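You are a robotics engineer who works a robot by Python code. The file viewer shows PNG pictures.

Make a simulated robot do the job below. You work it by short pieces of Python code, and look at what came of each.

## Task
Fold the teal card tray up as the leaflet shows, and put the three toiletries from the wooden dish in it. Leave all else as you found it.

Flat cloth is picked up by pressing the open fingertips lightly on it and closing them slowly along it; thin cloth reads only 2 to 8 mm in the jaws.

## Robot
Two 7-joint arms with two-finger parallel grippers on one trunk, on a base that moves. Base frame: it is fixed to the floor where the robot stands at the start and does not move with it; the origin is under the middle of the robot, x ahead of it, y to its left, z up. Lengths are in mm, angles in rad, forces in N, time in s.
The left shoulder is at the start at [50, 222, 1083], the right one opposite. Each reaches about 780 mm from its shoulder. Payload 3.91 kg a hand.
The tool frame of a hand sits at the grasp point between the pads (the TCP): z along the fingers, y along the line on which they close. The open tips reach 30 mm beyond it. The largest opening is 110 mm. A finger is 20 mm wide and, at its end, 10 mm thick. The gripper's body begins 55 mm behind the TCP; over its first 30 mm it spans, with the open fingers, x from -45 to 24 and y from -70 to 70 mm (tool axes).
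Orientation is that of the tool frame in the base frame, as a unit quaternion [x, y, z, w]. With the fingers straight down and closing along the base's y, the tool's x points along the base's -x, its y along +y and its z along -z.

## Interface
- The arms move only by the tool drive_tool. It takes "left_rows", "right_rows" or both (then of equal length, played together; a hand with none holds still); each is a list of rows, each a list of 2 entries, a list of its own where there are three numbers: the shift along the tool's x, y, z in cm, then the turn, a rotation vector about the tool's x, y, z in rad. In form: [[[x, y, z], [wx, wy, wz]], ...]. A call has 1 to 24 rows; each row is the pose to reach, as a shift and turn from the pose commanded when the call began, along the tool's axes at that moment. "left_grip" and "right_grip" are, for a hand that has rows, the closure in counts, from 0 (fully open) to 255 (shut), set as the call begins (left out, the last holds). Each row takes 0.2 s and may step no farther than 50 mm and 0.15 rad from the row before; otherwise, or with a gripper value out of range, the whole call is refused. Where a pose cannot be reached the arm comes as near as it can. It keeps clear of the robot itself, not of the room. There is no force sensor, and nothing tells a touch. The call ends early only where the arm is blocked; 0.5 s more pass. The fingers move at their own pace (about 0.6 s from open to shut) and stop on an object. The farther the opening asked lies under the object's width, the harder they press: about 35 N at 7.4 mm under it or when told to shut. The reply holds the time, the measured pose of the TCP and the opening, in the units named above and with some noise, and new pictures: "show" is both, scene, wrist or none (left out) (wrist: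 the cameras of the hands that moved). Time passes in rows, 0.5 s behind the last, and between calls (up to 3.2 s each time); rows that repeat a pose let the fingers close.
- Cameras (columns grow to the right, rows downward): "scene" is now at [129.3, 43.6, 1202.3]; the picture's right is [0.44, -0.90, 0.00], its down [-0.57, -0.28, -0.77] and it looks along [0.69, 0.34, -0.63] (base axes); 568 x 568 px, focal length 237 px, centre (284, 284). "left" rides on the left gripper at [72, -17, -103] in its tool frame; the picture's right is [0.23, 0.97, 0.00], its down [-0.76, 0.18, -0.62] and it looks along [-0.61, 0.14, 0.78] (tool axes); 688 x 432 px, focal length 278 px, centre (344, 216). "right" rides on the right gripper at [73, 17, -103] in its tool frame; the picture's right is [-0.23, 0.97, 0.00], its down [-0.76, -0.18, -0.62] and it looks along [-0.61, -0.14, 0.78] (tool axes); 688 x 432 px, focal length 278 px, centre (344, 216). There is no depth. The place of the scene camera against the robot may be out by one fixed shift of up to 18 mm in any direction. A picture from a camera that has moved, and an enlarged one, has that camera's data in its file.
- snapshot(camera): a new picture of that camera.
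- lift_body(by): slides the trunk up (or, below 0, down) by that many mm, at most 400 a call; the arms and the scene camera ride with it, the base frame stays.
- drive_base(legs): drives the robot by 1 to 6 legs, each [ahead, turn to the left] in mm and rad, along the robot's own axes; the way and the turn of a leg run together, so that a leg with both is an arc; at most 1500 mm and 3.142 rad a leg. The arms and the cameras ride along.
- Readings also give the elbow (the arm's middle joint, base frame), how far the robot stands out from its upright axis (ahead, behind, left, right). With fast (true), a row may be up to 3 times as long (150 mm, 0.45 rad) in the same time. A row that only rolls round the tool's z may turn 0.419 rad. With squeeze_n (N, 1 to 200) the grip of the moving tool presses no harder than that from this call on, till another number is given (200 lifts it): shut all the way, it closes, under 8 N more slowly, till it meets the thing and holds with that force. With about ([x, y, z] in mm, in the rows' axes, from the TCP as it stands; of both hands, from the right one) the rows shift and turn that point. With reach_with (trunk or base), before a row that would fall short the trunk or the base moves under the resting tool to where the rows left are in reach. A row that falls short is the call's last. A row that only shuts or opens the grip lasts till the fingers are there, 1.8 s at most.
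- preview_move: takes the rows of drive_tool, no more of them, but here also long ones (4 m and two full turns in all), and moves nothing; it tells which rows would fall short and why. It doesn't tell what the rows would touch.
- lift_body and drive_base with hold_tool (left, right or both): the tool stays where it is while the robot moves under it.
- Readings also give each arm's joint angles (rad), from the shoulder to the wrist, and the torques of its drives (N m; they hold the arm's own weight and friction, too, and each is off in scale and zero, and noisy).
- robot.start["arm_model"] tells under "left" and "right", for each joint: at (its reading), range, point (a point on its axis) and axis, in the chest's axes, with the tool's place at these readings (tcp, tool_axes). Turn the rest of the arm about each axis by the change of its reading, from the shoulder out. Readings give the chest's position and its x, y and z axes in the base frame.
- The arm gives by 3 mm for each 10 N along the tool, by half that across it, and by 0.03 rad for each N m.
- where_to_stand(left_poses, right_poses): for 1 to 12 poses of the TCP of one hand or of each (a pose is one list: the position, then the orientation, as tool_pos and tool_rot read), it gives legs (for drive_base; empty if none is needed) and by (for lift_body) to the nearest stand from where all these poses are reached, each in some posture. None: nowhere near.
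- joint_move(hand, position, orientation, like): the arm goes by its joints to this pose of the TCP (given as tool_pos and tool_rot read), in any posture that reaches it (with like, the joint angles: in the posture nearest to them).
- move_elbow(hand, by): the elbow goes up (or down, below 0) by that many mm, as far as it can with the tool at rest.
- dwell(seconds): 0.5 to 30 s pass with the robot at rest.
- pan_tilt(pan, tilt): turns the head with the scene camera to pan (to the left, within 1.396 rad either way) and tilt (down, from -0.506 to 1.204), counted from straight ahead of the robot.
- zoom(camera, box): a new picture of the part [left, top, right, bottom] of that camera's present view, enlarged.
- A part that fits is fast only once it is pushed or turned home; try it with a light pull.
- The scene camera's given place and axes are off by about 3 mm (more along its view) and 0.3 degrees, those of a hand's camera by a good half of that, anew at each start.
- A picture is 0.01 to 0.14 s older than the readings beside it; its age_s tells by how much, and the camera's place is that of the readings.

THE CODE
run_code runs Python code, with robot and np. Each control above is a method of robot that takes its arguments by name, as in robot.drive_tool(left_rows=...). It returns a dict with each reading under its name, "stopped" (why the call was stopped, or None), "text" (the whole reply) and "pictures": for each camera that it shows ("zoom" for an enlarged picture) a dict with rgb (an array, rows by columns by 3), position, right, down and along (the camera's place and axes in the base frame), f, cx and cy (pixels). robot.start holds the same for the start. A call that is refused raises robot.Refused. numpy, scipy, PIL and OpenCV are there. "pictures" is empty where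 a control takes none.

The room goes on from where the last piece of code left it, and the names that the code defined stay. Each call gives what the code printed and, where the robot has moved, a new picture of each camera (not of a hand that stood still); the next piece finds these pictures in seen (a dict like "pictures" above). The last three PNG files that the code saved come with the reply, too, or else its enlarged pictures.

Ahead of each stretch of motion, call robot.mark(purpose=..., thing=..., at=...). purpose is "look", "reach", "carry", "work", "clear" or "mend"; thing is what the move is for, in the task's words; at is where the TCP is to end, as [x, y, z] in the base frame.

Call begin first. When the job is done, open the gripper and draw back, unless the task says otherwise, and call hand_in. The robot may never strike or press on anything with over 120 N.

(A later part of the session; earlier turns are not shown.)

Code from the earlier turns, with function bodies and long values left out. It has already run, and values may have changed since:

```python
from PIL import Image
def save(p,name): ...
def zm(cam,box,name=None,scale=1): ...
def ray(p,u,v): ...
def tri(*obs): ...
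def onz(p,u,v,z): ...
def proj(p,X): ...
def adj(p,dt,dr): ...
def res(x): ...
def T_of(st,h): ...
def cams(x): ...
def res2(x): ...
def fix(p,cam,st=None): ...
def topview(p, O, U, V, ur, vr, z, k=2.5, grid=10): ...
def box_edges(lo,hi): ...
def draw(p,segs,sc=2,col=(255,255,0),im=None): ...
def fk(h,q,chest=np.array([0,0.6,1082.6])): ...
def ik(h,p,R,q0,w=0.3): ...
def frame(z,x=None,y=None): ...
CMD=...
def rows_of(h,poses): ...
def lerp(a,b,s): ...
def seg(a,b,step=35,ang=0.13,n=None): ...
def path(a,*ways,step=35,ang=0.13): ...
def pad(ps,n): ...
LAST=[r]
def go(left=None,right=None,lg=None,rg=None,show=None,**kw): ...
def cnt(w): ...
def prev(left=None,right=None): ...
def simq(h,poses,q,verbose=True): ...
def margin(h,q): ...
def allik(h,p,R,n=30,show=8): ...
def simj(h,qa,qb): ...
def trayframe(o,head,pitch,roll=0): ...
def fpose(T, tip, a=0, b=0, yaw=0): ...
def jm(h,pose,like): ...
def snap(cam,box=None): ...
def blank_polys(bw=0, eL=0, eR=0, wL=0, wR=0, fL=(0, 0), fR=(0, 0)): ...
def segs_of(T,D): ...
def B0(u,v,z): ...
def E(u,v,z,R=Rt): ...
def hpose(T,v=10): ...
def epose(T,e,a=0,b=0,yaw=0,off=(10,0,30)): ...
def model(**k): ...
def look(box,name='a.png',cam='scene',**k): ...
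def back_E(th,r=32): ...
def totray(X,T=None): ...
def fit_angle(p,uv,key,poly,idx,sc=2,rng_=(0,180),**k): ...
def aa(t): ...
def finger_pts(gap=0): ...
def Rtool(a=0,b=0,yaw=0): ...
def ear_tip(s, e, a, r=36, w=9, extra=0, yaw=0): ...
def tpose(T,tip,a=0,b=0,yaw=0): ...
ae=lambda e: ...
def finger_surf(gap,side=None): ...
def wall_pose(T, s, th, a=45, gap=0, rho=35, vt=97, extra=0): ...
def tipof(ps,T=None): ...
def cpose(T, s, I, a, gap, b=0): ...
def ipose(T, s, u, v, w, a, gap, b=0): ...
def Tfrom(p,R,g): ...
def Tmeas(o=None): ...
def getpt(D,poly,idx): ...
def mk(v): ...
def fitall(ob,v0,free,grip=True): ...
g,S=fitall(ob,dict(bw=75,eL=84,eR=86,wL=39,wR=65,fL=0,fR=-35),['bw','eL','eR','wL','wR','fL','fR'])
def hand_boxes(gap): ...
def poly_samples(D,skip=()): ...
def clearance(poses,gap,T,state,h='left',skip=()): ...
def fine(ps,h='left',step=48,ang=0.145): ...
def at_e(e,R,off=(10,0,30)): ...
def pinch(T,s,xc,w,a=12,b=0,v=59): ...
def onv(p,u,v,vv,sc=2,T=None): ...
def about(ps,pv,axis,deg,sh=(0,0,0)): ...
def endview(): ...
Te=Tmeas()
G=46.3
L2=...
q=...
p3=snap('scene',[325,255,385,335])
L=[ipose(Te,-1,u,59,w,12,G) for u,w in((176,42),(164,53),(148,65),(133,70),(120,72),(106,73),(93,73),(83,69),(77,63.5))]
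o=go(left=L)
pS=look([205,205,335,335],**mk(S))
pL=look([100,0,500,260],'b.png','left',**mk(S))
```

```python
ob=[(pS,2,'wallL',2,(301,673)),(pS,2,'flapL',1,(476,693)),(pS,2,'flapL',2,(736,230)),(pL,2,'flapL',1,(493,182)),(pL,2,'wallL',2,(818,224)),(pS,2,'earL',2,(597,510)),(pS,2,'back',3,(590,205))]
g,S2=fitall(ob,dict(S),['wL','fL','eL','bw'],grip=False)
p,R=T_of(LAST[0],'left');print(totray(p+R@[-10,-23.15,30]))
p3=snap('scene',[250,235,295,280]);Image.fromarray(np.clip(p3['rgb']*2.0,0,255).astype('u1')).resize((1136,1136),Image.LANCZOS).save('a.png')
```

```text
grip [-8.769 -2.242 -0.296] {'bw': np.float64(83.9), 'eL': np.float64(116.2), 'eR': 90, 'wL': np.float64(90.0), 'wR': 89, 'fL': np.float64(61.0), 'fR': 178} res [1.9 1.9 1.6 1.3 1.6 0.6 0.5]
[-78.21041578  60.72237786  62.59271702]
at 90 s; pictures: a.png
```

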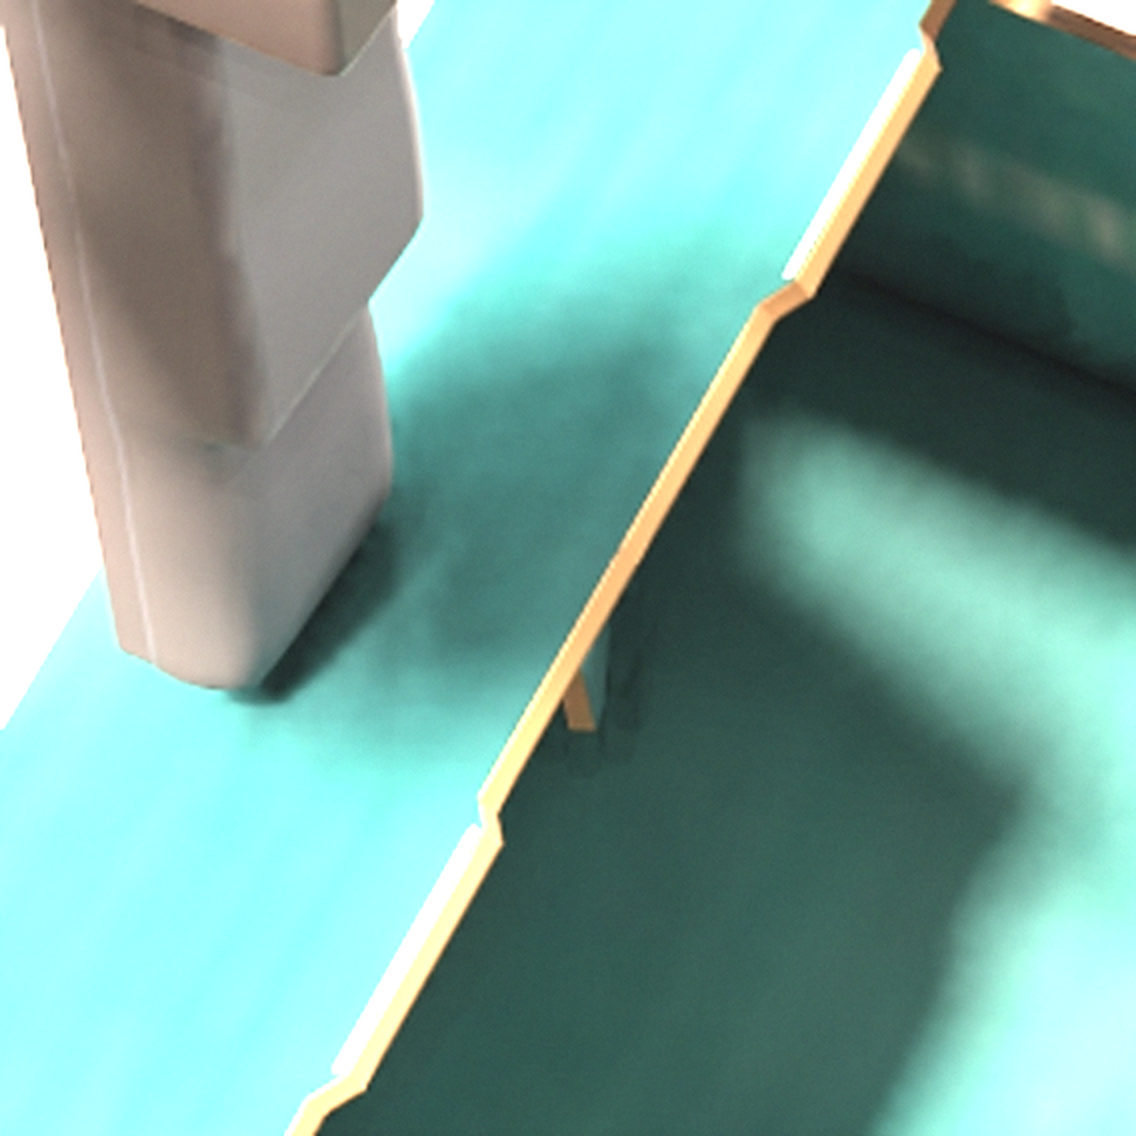

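```python
L=[ipose(Te,-1,u,59,w,12,G) for u,w in((77.5,58),(77,51),(76,44),(74,38),(72.5,34))]
robot.mark(purpose='work',thing='left flap of the teal card tray',at=L[-1][0].tolist())
o=go(left=L);print(o['left_joint torques'],o['right_tool_pos'],o['right_joint torques'],o['right_gripper_width'])
S.update(wL=88,fL=130,eL=90,bw=85)
pS=look([215,210,325,320],**mk(S));pL=look([140,20,500,260],'b.png','left',**mk(S))
```

```text
left t 91.1 pos [410.4 229.3 980.8] err [-0.1 -0.4 -0.2] rot err [ 0.002 -0.001  0.002] w 46.8 q [2.208, 0.935, -2.014, 2.14, 1.595, -1.447, 1.107]
[7.17, -2.56, 3.91, -2.23, -0.61, 0.09, -0.02] [404.8, 142.2, 888.3] [10.38, -5.26, 4.29, 3.27, -1.41, -0.51, -0.08] 1.0
at 91 s; pictures: scene, left, a.png, b.png
```

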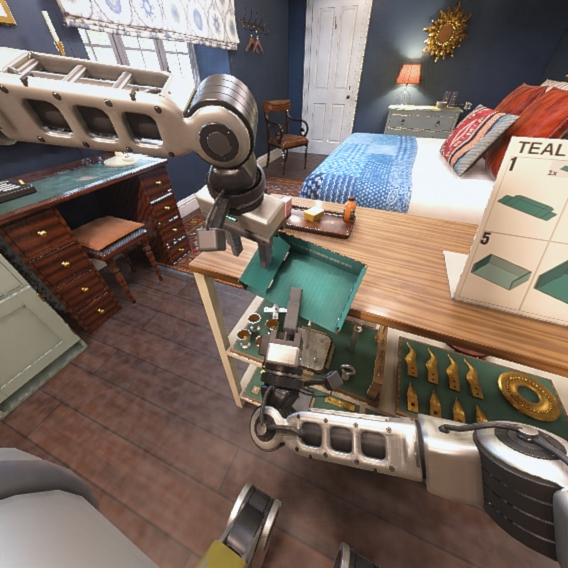

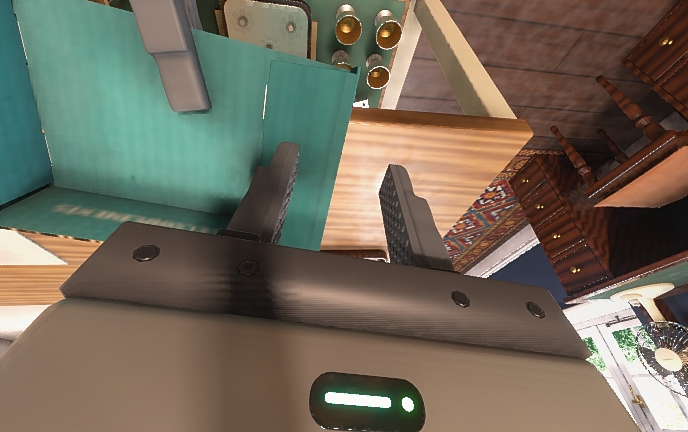

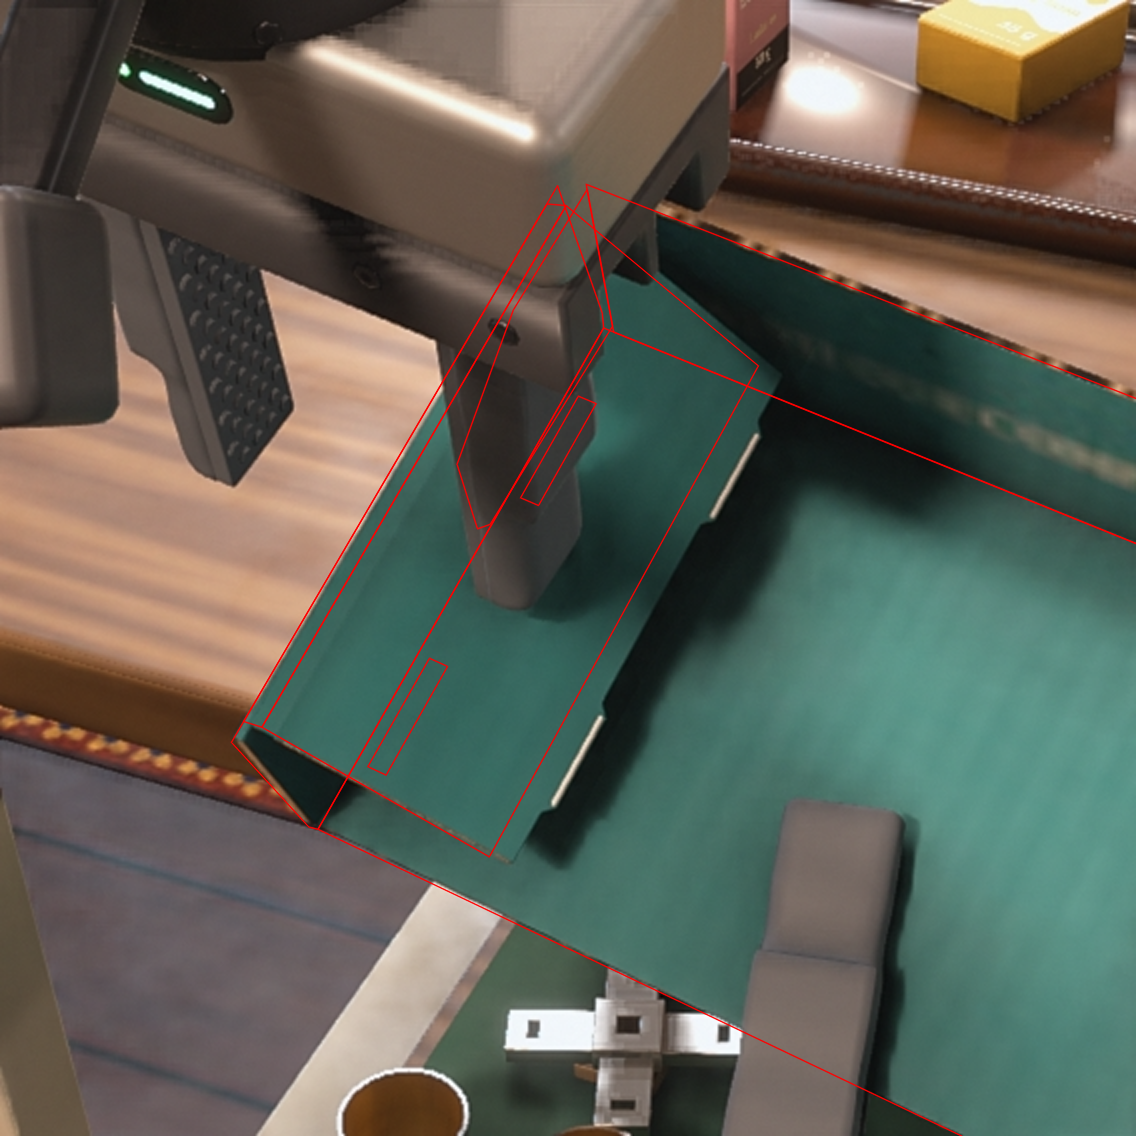

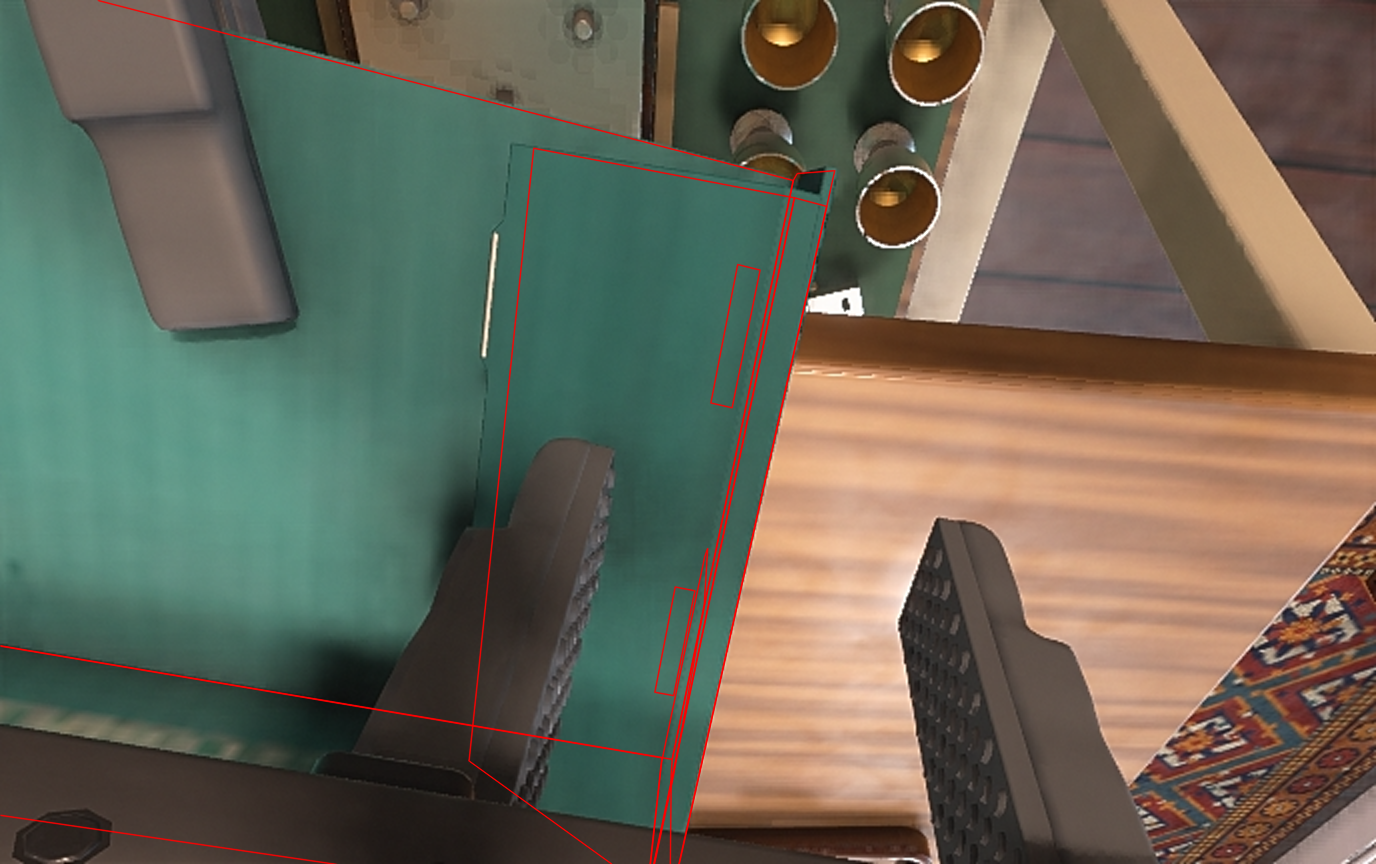

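```python
Te=(Tmeas()[0],Te[1])
L=[pinch(Te,-1,x_,w_,b=b_) for x_,w_,b_ in((1.5,30,-0.5),(2.5,23,-1.5),(2.5,17,-2.5),(2.3,12,-3))]
robot.mark(purpose='work',thing='left flap of the teal card tray',at=L[-1][0].tolist())
o=go(left=L,lg=cnt(27));print(o['left_joint torques'],o['right_tool_pos'],o['right_joint torques'],o['right_gripper_width'])
p,R=T_of(o,'left');g_=o['left_gripper_width'];print(totray(p+R@[-10,-g_/2,30]),totray(p+R@[0,g_/2,-3]))
S.update(wL=88,fL=162,eL=90,bw=85)
pS=look([225,225,305,305],**mk(S));pL=look([240,30,460,230],'b.png','left',**mk(S))
```

```text
left t 92.3 pos [420.7 222.8 960.1] err [-0.2 -0.5  0.8] rot err [-0.003 -0.002 -0.003] w 27.6 q [2.152, 0.867, -2.042, 2.119, 1.529, -1.429, 1.161]
[7.78, -0.93, 3.45, -2.27, -0.68, -0.25, -0.06] [404.9, 142.3, 888.7] [9.9, -4.51, 4.82, 2.64, -1.14, -0.75, 0.02] 1.0
[-72.90031794  59.08485962  12.24291539] [-98.75647105  56.41947209  47.9516686 ]
at 92 s; pictures: scene, left, a.png, b.png
```

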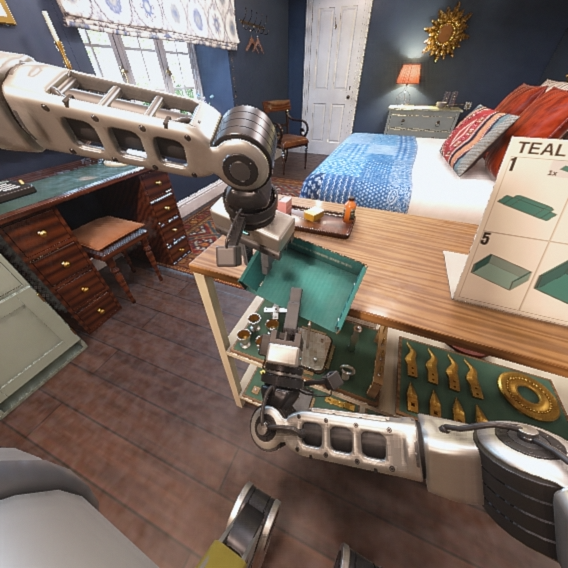

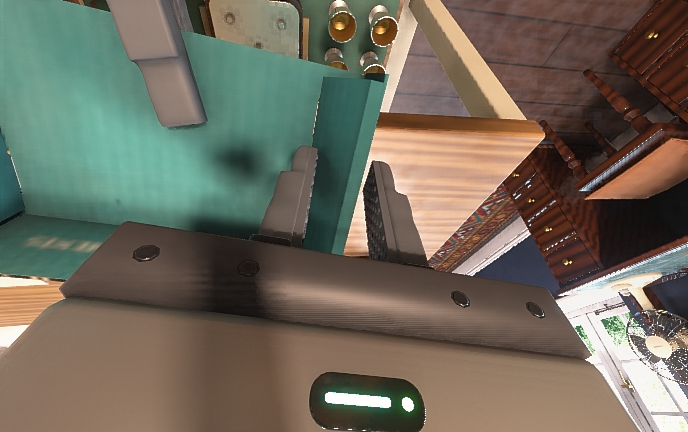

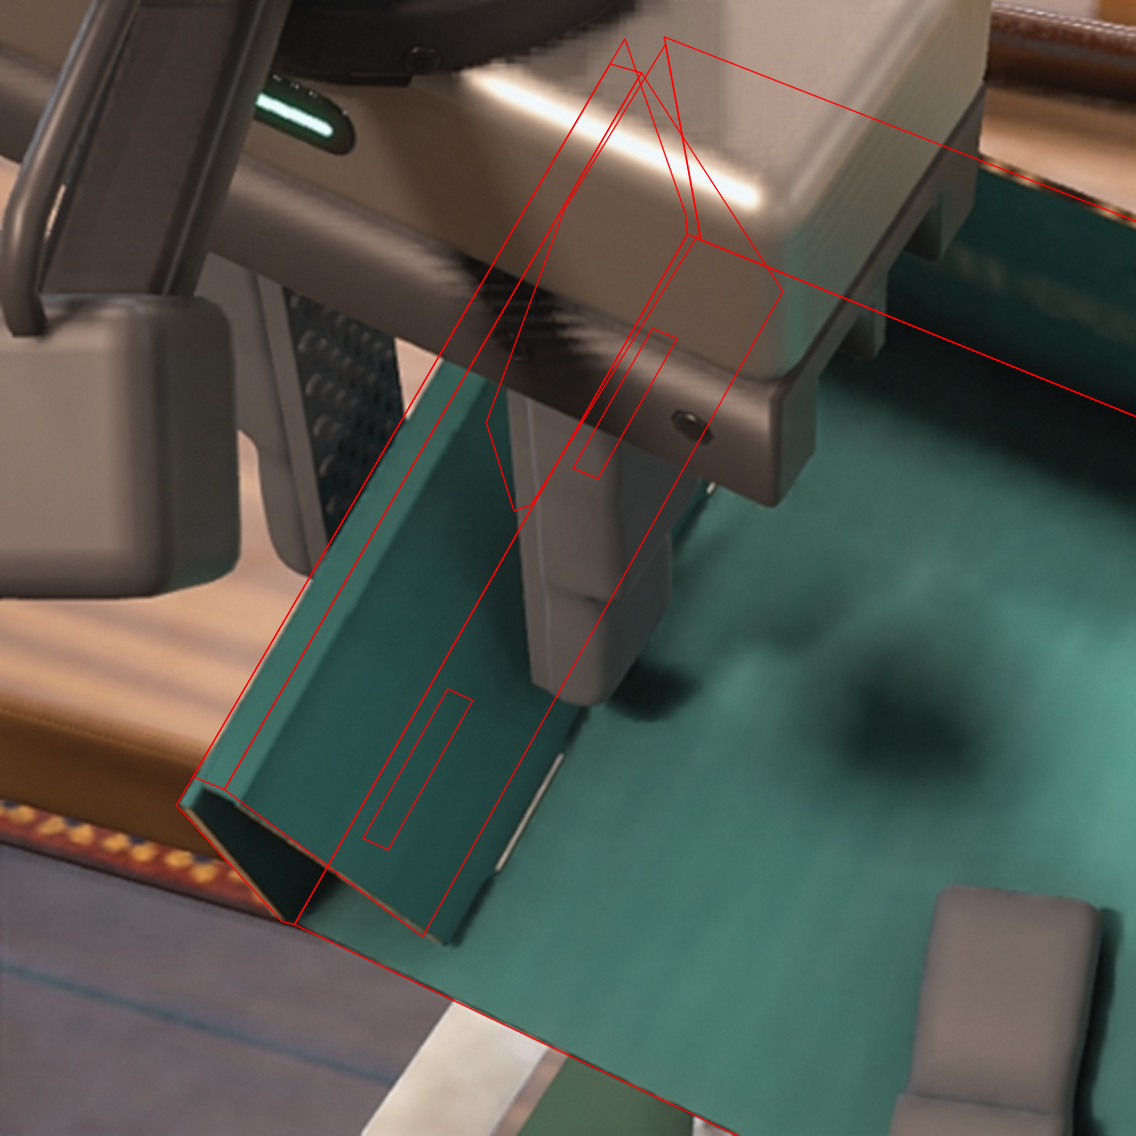

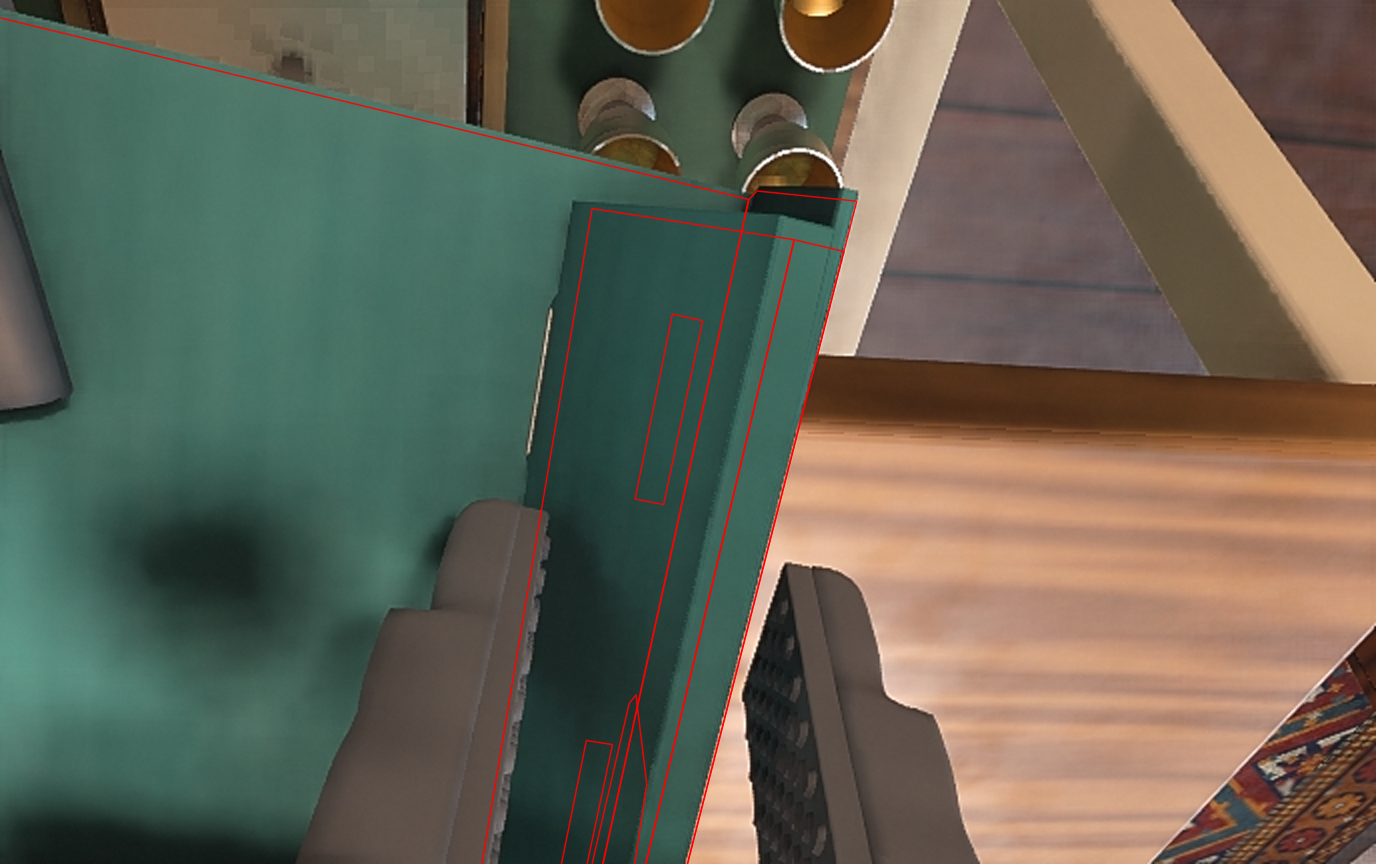

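```python
L=[pinch(Te,-1,x_,w_,b=-3) for x_,w_ in((1.6,14),(1.1,15.7),(1.0,16.5))]
robot.mark(purpose='work',thing='left flap of the teal card tray',at=L[-1][0].tolist())
o=go(left=L,lg=248,squeeze_n=22);print(o['left_joint torques'],o['right_tool_pos'],o['right_joint torques'],o['right_gripper_width'])
p,R=T_of(o,'left');g_=o['left_gripper_width'];print(totray(p+R@[-10,-g_/2,30]),totray(p+R@[0,g_/2,-3]))
S.update(wL=90,fL=180,eL=90,bw=86)
def leftview():
    pS=snap('scene',[233,255,283,305]);Image.fromarray(np.clip(pS['rgb']*1.5,0,255).astype('u1')).resize((1136,1136),Image.LANCZOS).save('a.png')
    pL=snap('left',[300,55,420,170]);Image.fromarray(np.clip(pL['rgb']*1.3,0,255).astype('u1')).resize((1376,864),Image.LANCZOS).save('b.png')
leftview()
```

```text
left t 93.9 pos [418.6 222.8 963.6] err [-0.1 -1.3  0.2] rot err [-0.007  0.003 -0.005] w 6.1 q [2.159, 0.874, -2.035, 2.119, 1.543, -1.44, 1.15]
[7.44, -2.72, 3.51, -1.6, -0.39, -0.06, -0.02] [405.0, 142.5, 889.2] [9.66, -4.95, 4.55, 2.09, -1.07, -0.32, -0.24] 1.0
[-83.94989323  58.46994483  15.4343111 ] [-88.85319815  55.72226025  49.99755502]
at 94 s; pictures: scene, left, a.png, b.png
```

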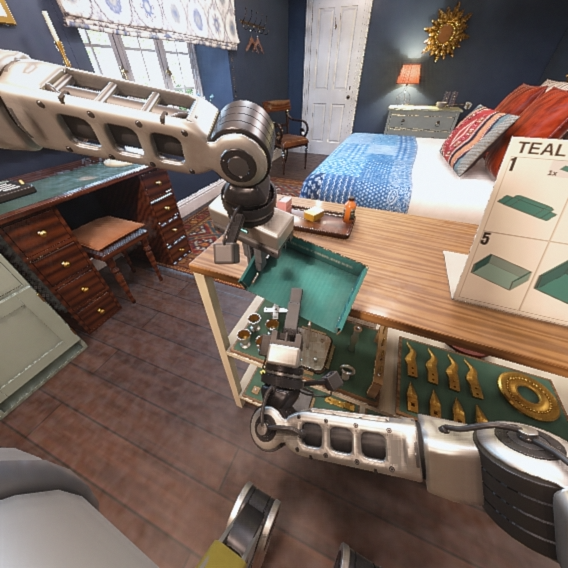

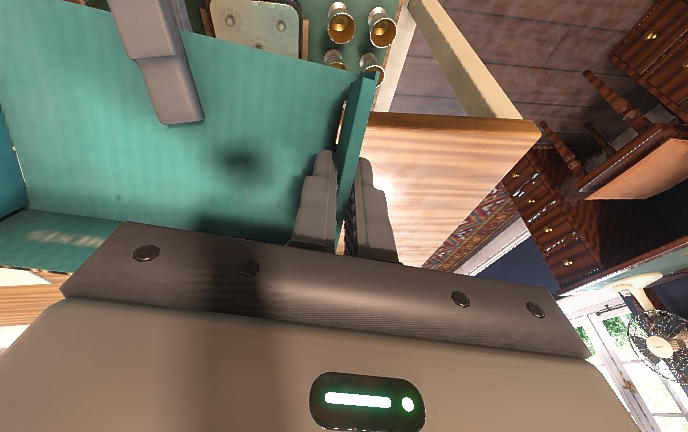

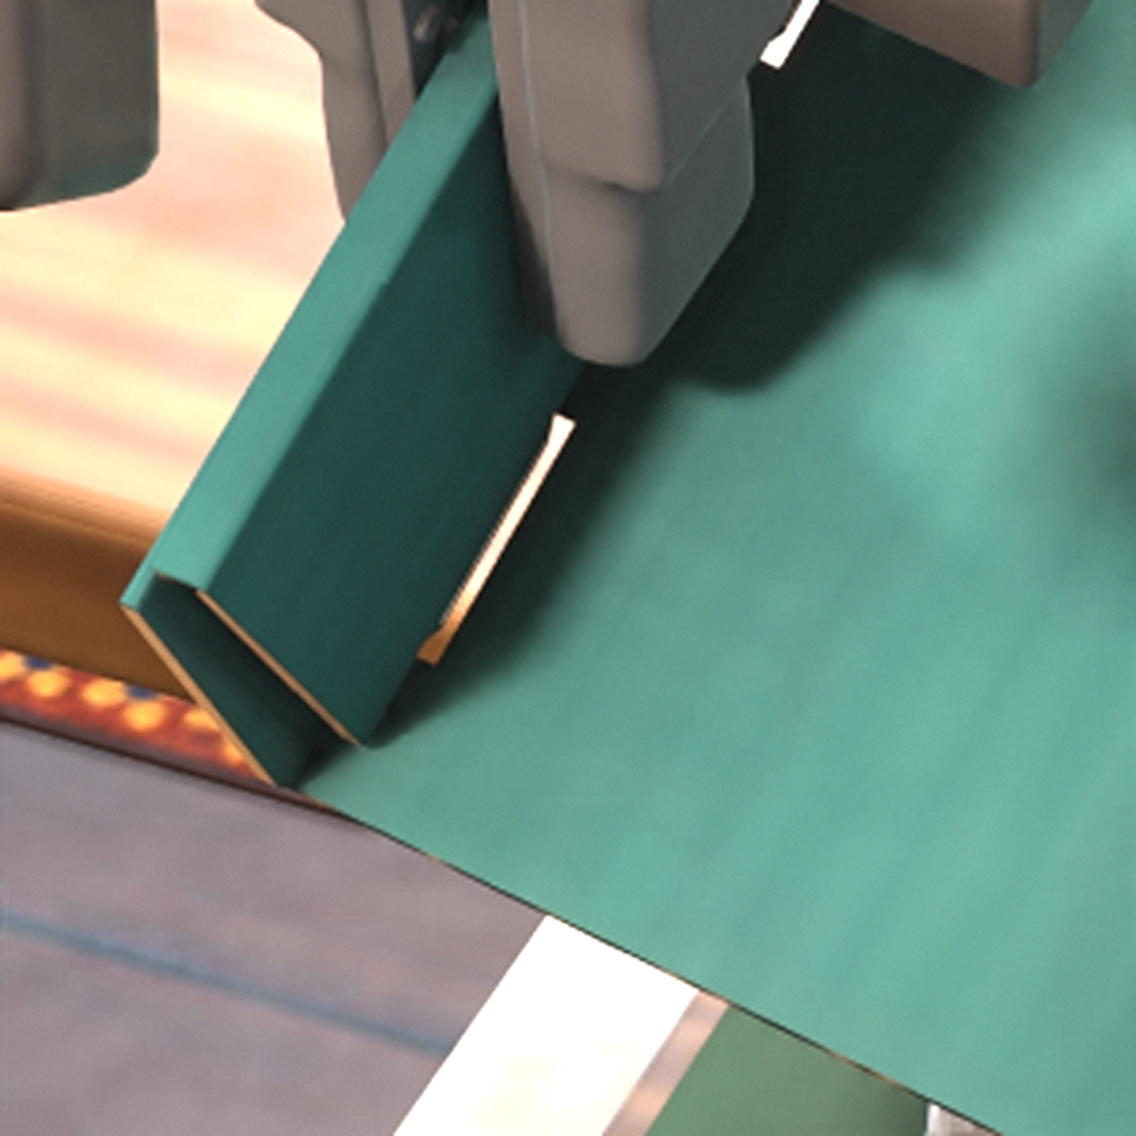

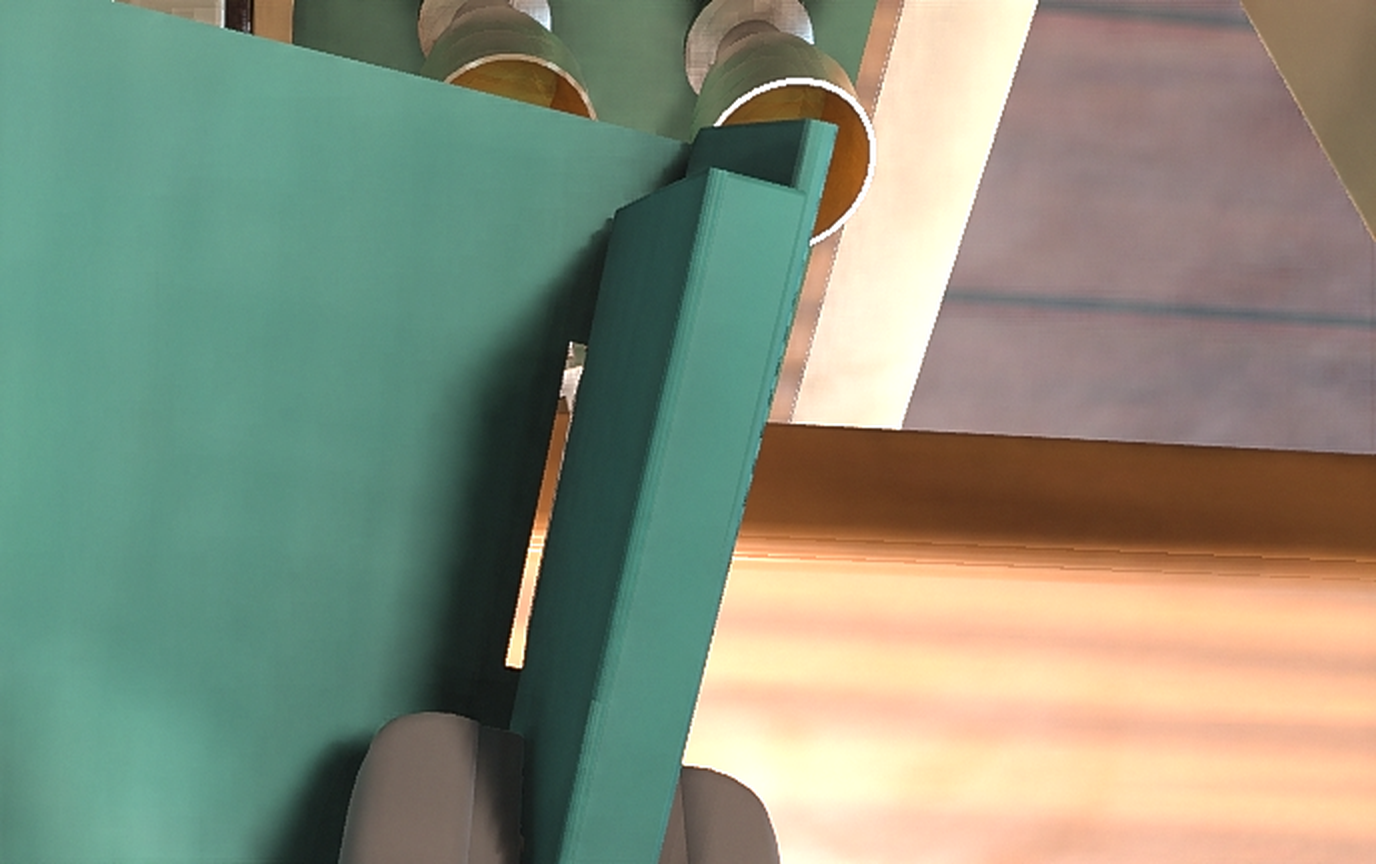

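```python
import inspect
print(CMD)
print(Te)
leftview()
```

```text
{'left': (array([418.73735898, 224.08380074, 963.41167612]), array([[-9.56939336e-01, -8.19464410e-04,  2.90286815e-01],
       [ 5.57448267e-02,  9.80865834e-01,  1.86533453e-01],
       [-2.84885277e-01,  1.94683187e-01, -9.38583420e-01]])), 'right': (array([403.74261099, 142.17977774, 889.39378222]), array([[ 2.41921896e-01,  4.85147863e-01,  8.40300748e-01],
       [-9.70295726e-01,  1.20960948e-01,  2.09510507e-01],
       [-1.43656788e-18, -8.66025404e-01,  5.00000000e-01]]))}
(array([392.03054412, 148.03407579, 882.80820349]), array([[-0.0143741 ,  0.87574769, -0.48255504],
       [-0.989284  , -0.08258295, -0.12040443],
       [-0.14529472,  0.47565328,  0.86755023]]))
at 94 s; pictures: a.png, b.png
```

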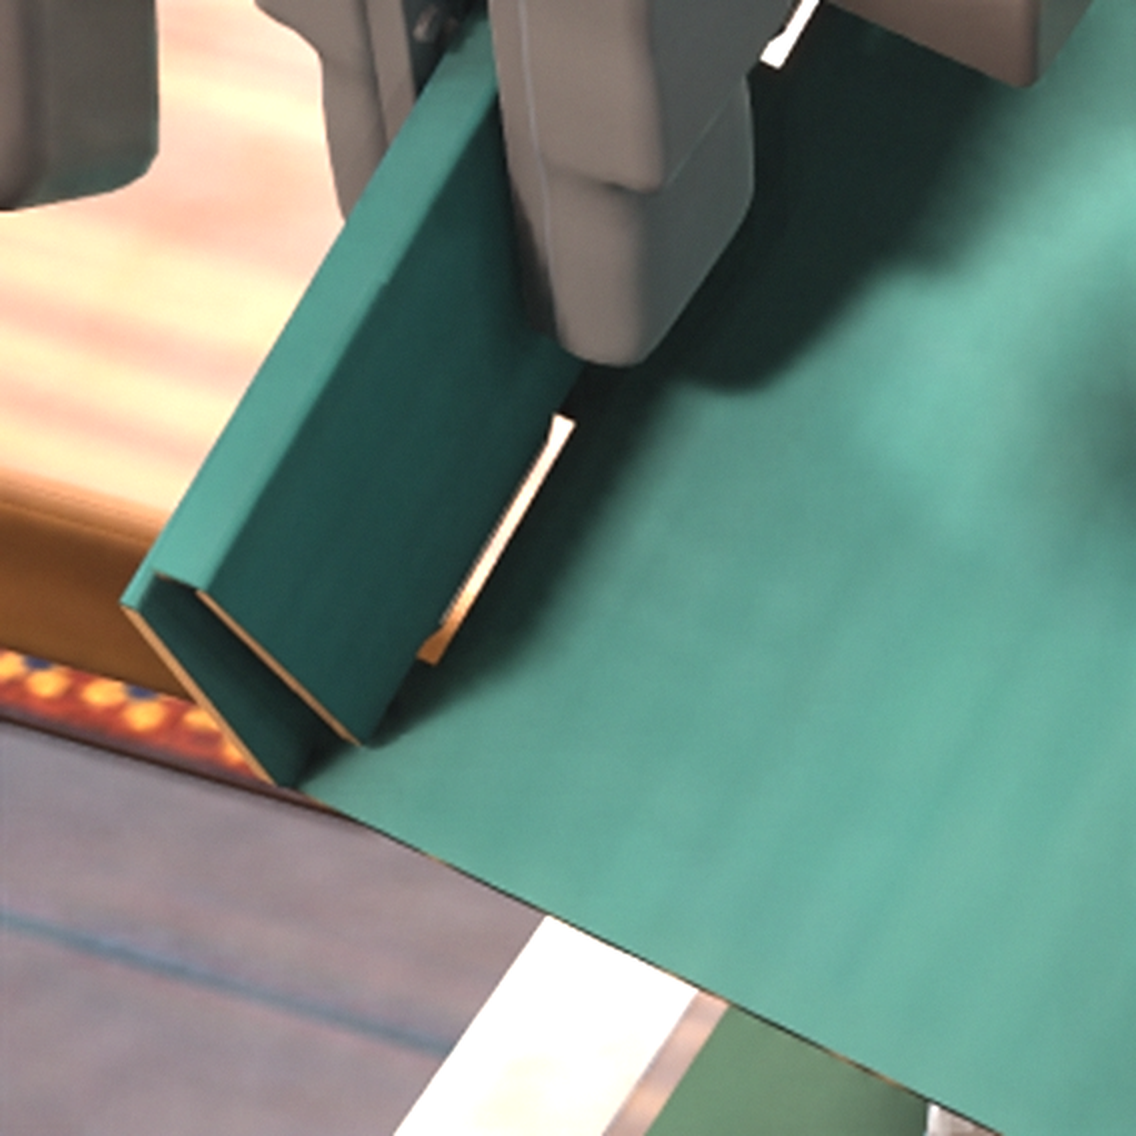

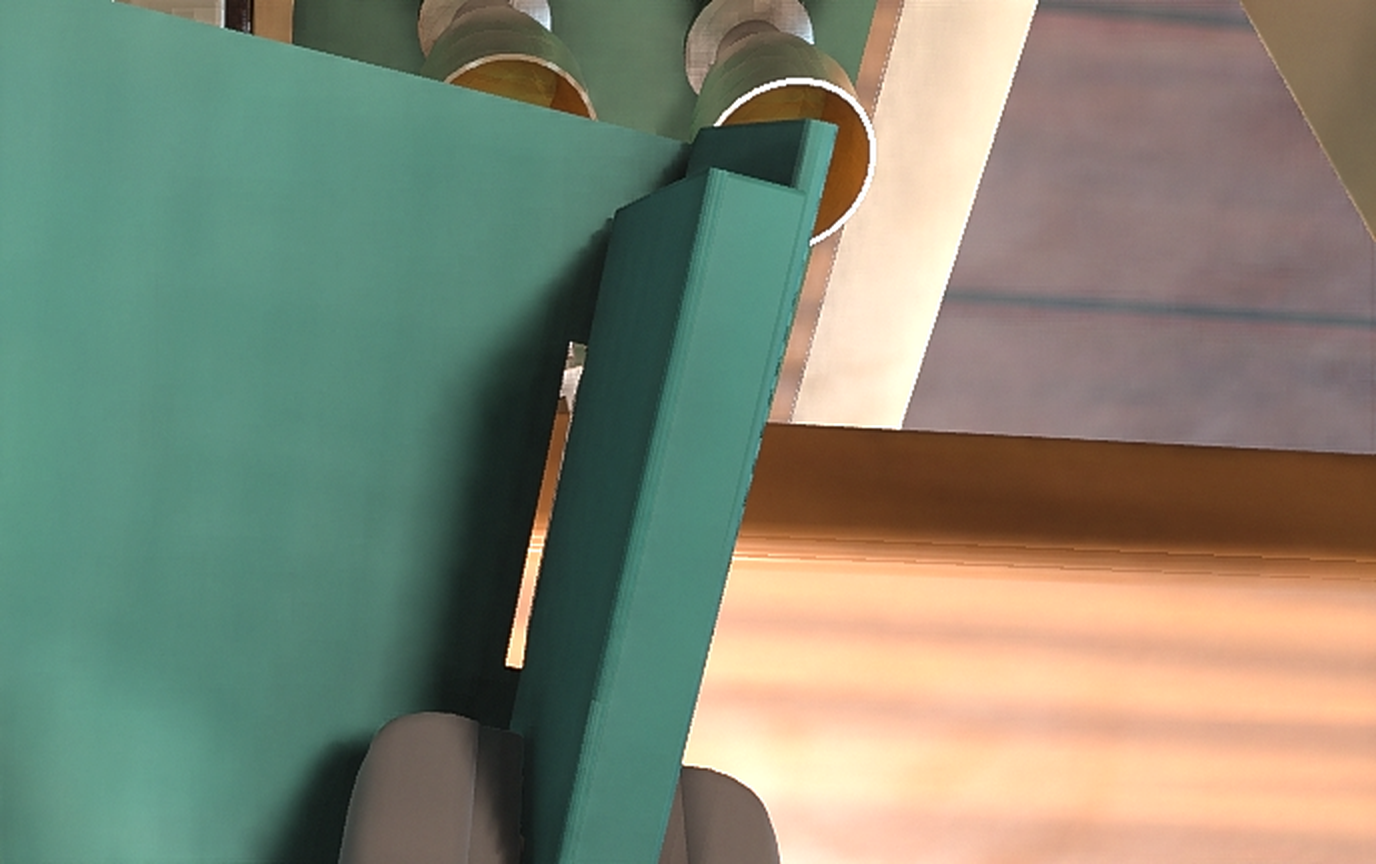

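```python
c=CMD['left'];cL0=(c[0].copy(),c[1].copy())
pv=Te[0]+Te[1]@np.array([-(89.9-3.2),56,31.])
ps=[about(c,pv,Te[1][:,1],d) for d in (2,4.5,6.5,7)]
robot.mark(purpose='work',thing='left inner flap of the card tray, tabs into slots',at=ps[-1][0].round(1).tolist())
o=go(left=ps,squeeze_n=10)
leftview()
```

```text
left t 95.2 pos [418.  222.4 963.3] err [-0.7  0.4  0.2] rot err [-0.013  0.003 -0.002] w 9.6 q [2.157, 0.789, -2.051, 2.11, 1.518, -1.515, 1.251]
at 95 s; pictures: scene, left, a.png, b.png
```

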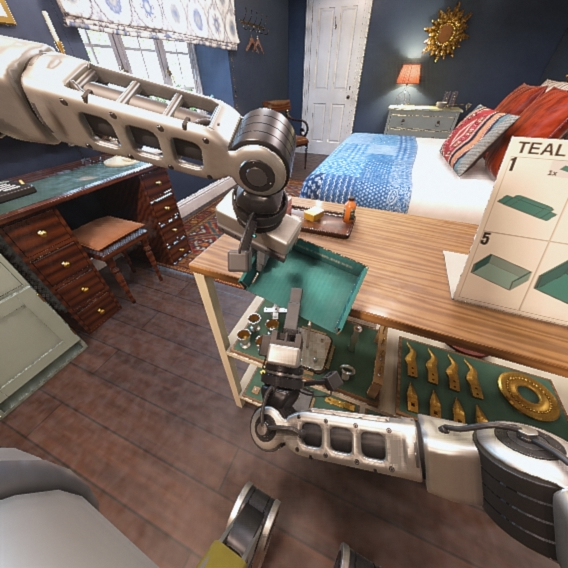

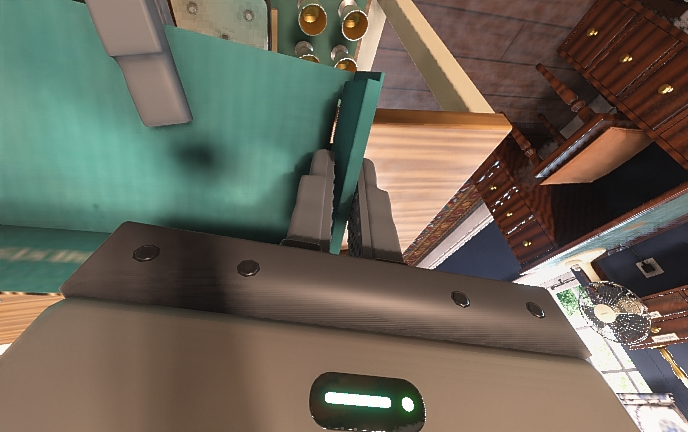

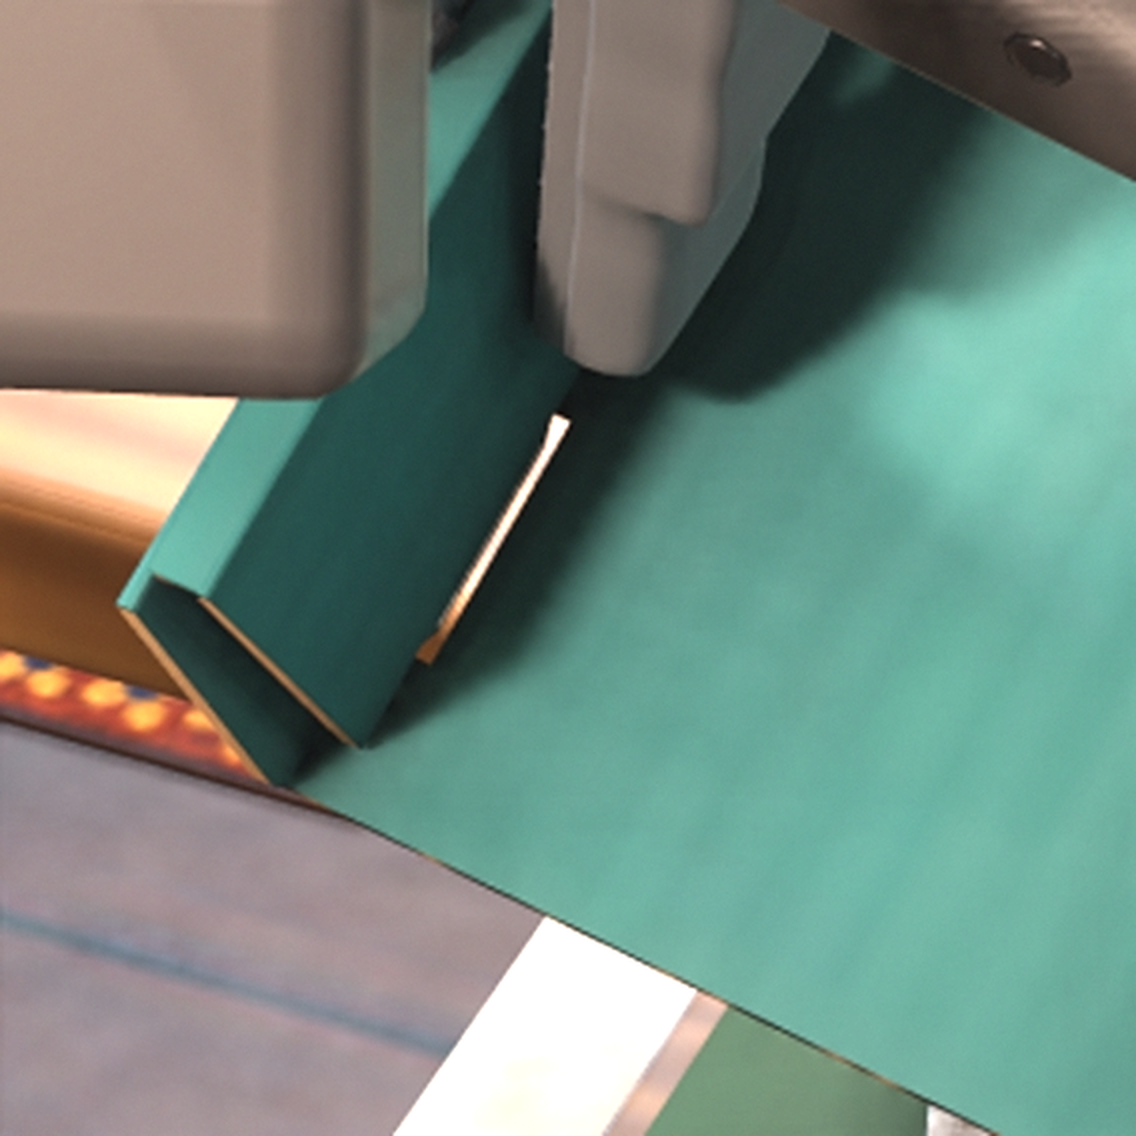

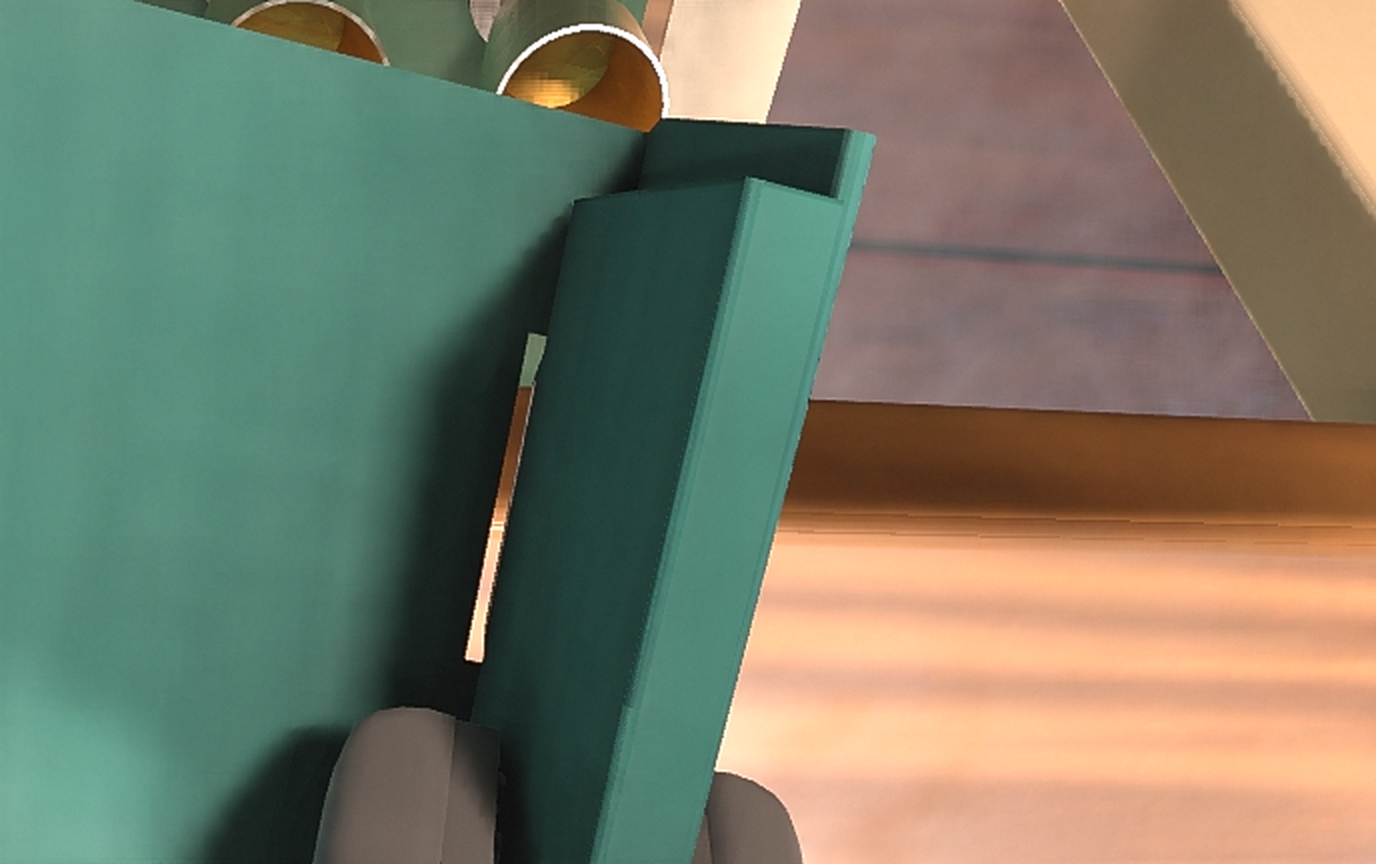

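```python
p=snap('right');Image.fromarray(p['rgb']).resize((1376,864),Image.LANCZOS).save('a.png')
T=Tmeas()
X=T[0]+T[1]@np.array([-85.5,30,0]);uv=proj(p,X);print(uv)
uv=np.array(uv).ravel()
p2=snap('right',[uv[0]-50,uv[1]-35,uv[0]+50,uv[1]+35]);Image.fromarray(np.clip(p2['rgb']*1.5,0,255).astype('u1')).resize((1376,864),Image.LANCZOS).save('b.png')
```

```text
[366.29864146 249.68944117]
at 95 s; pictures: a.png, b.png
```

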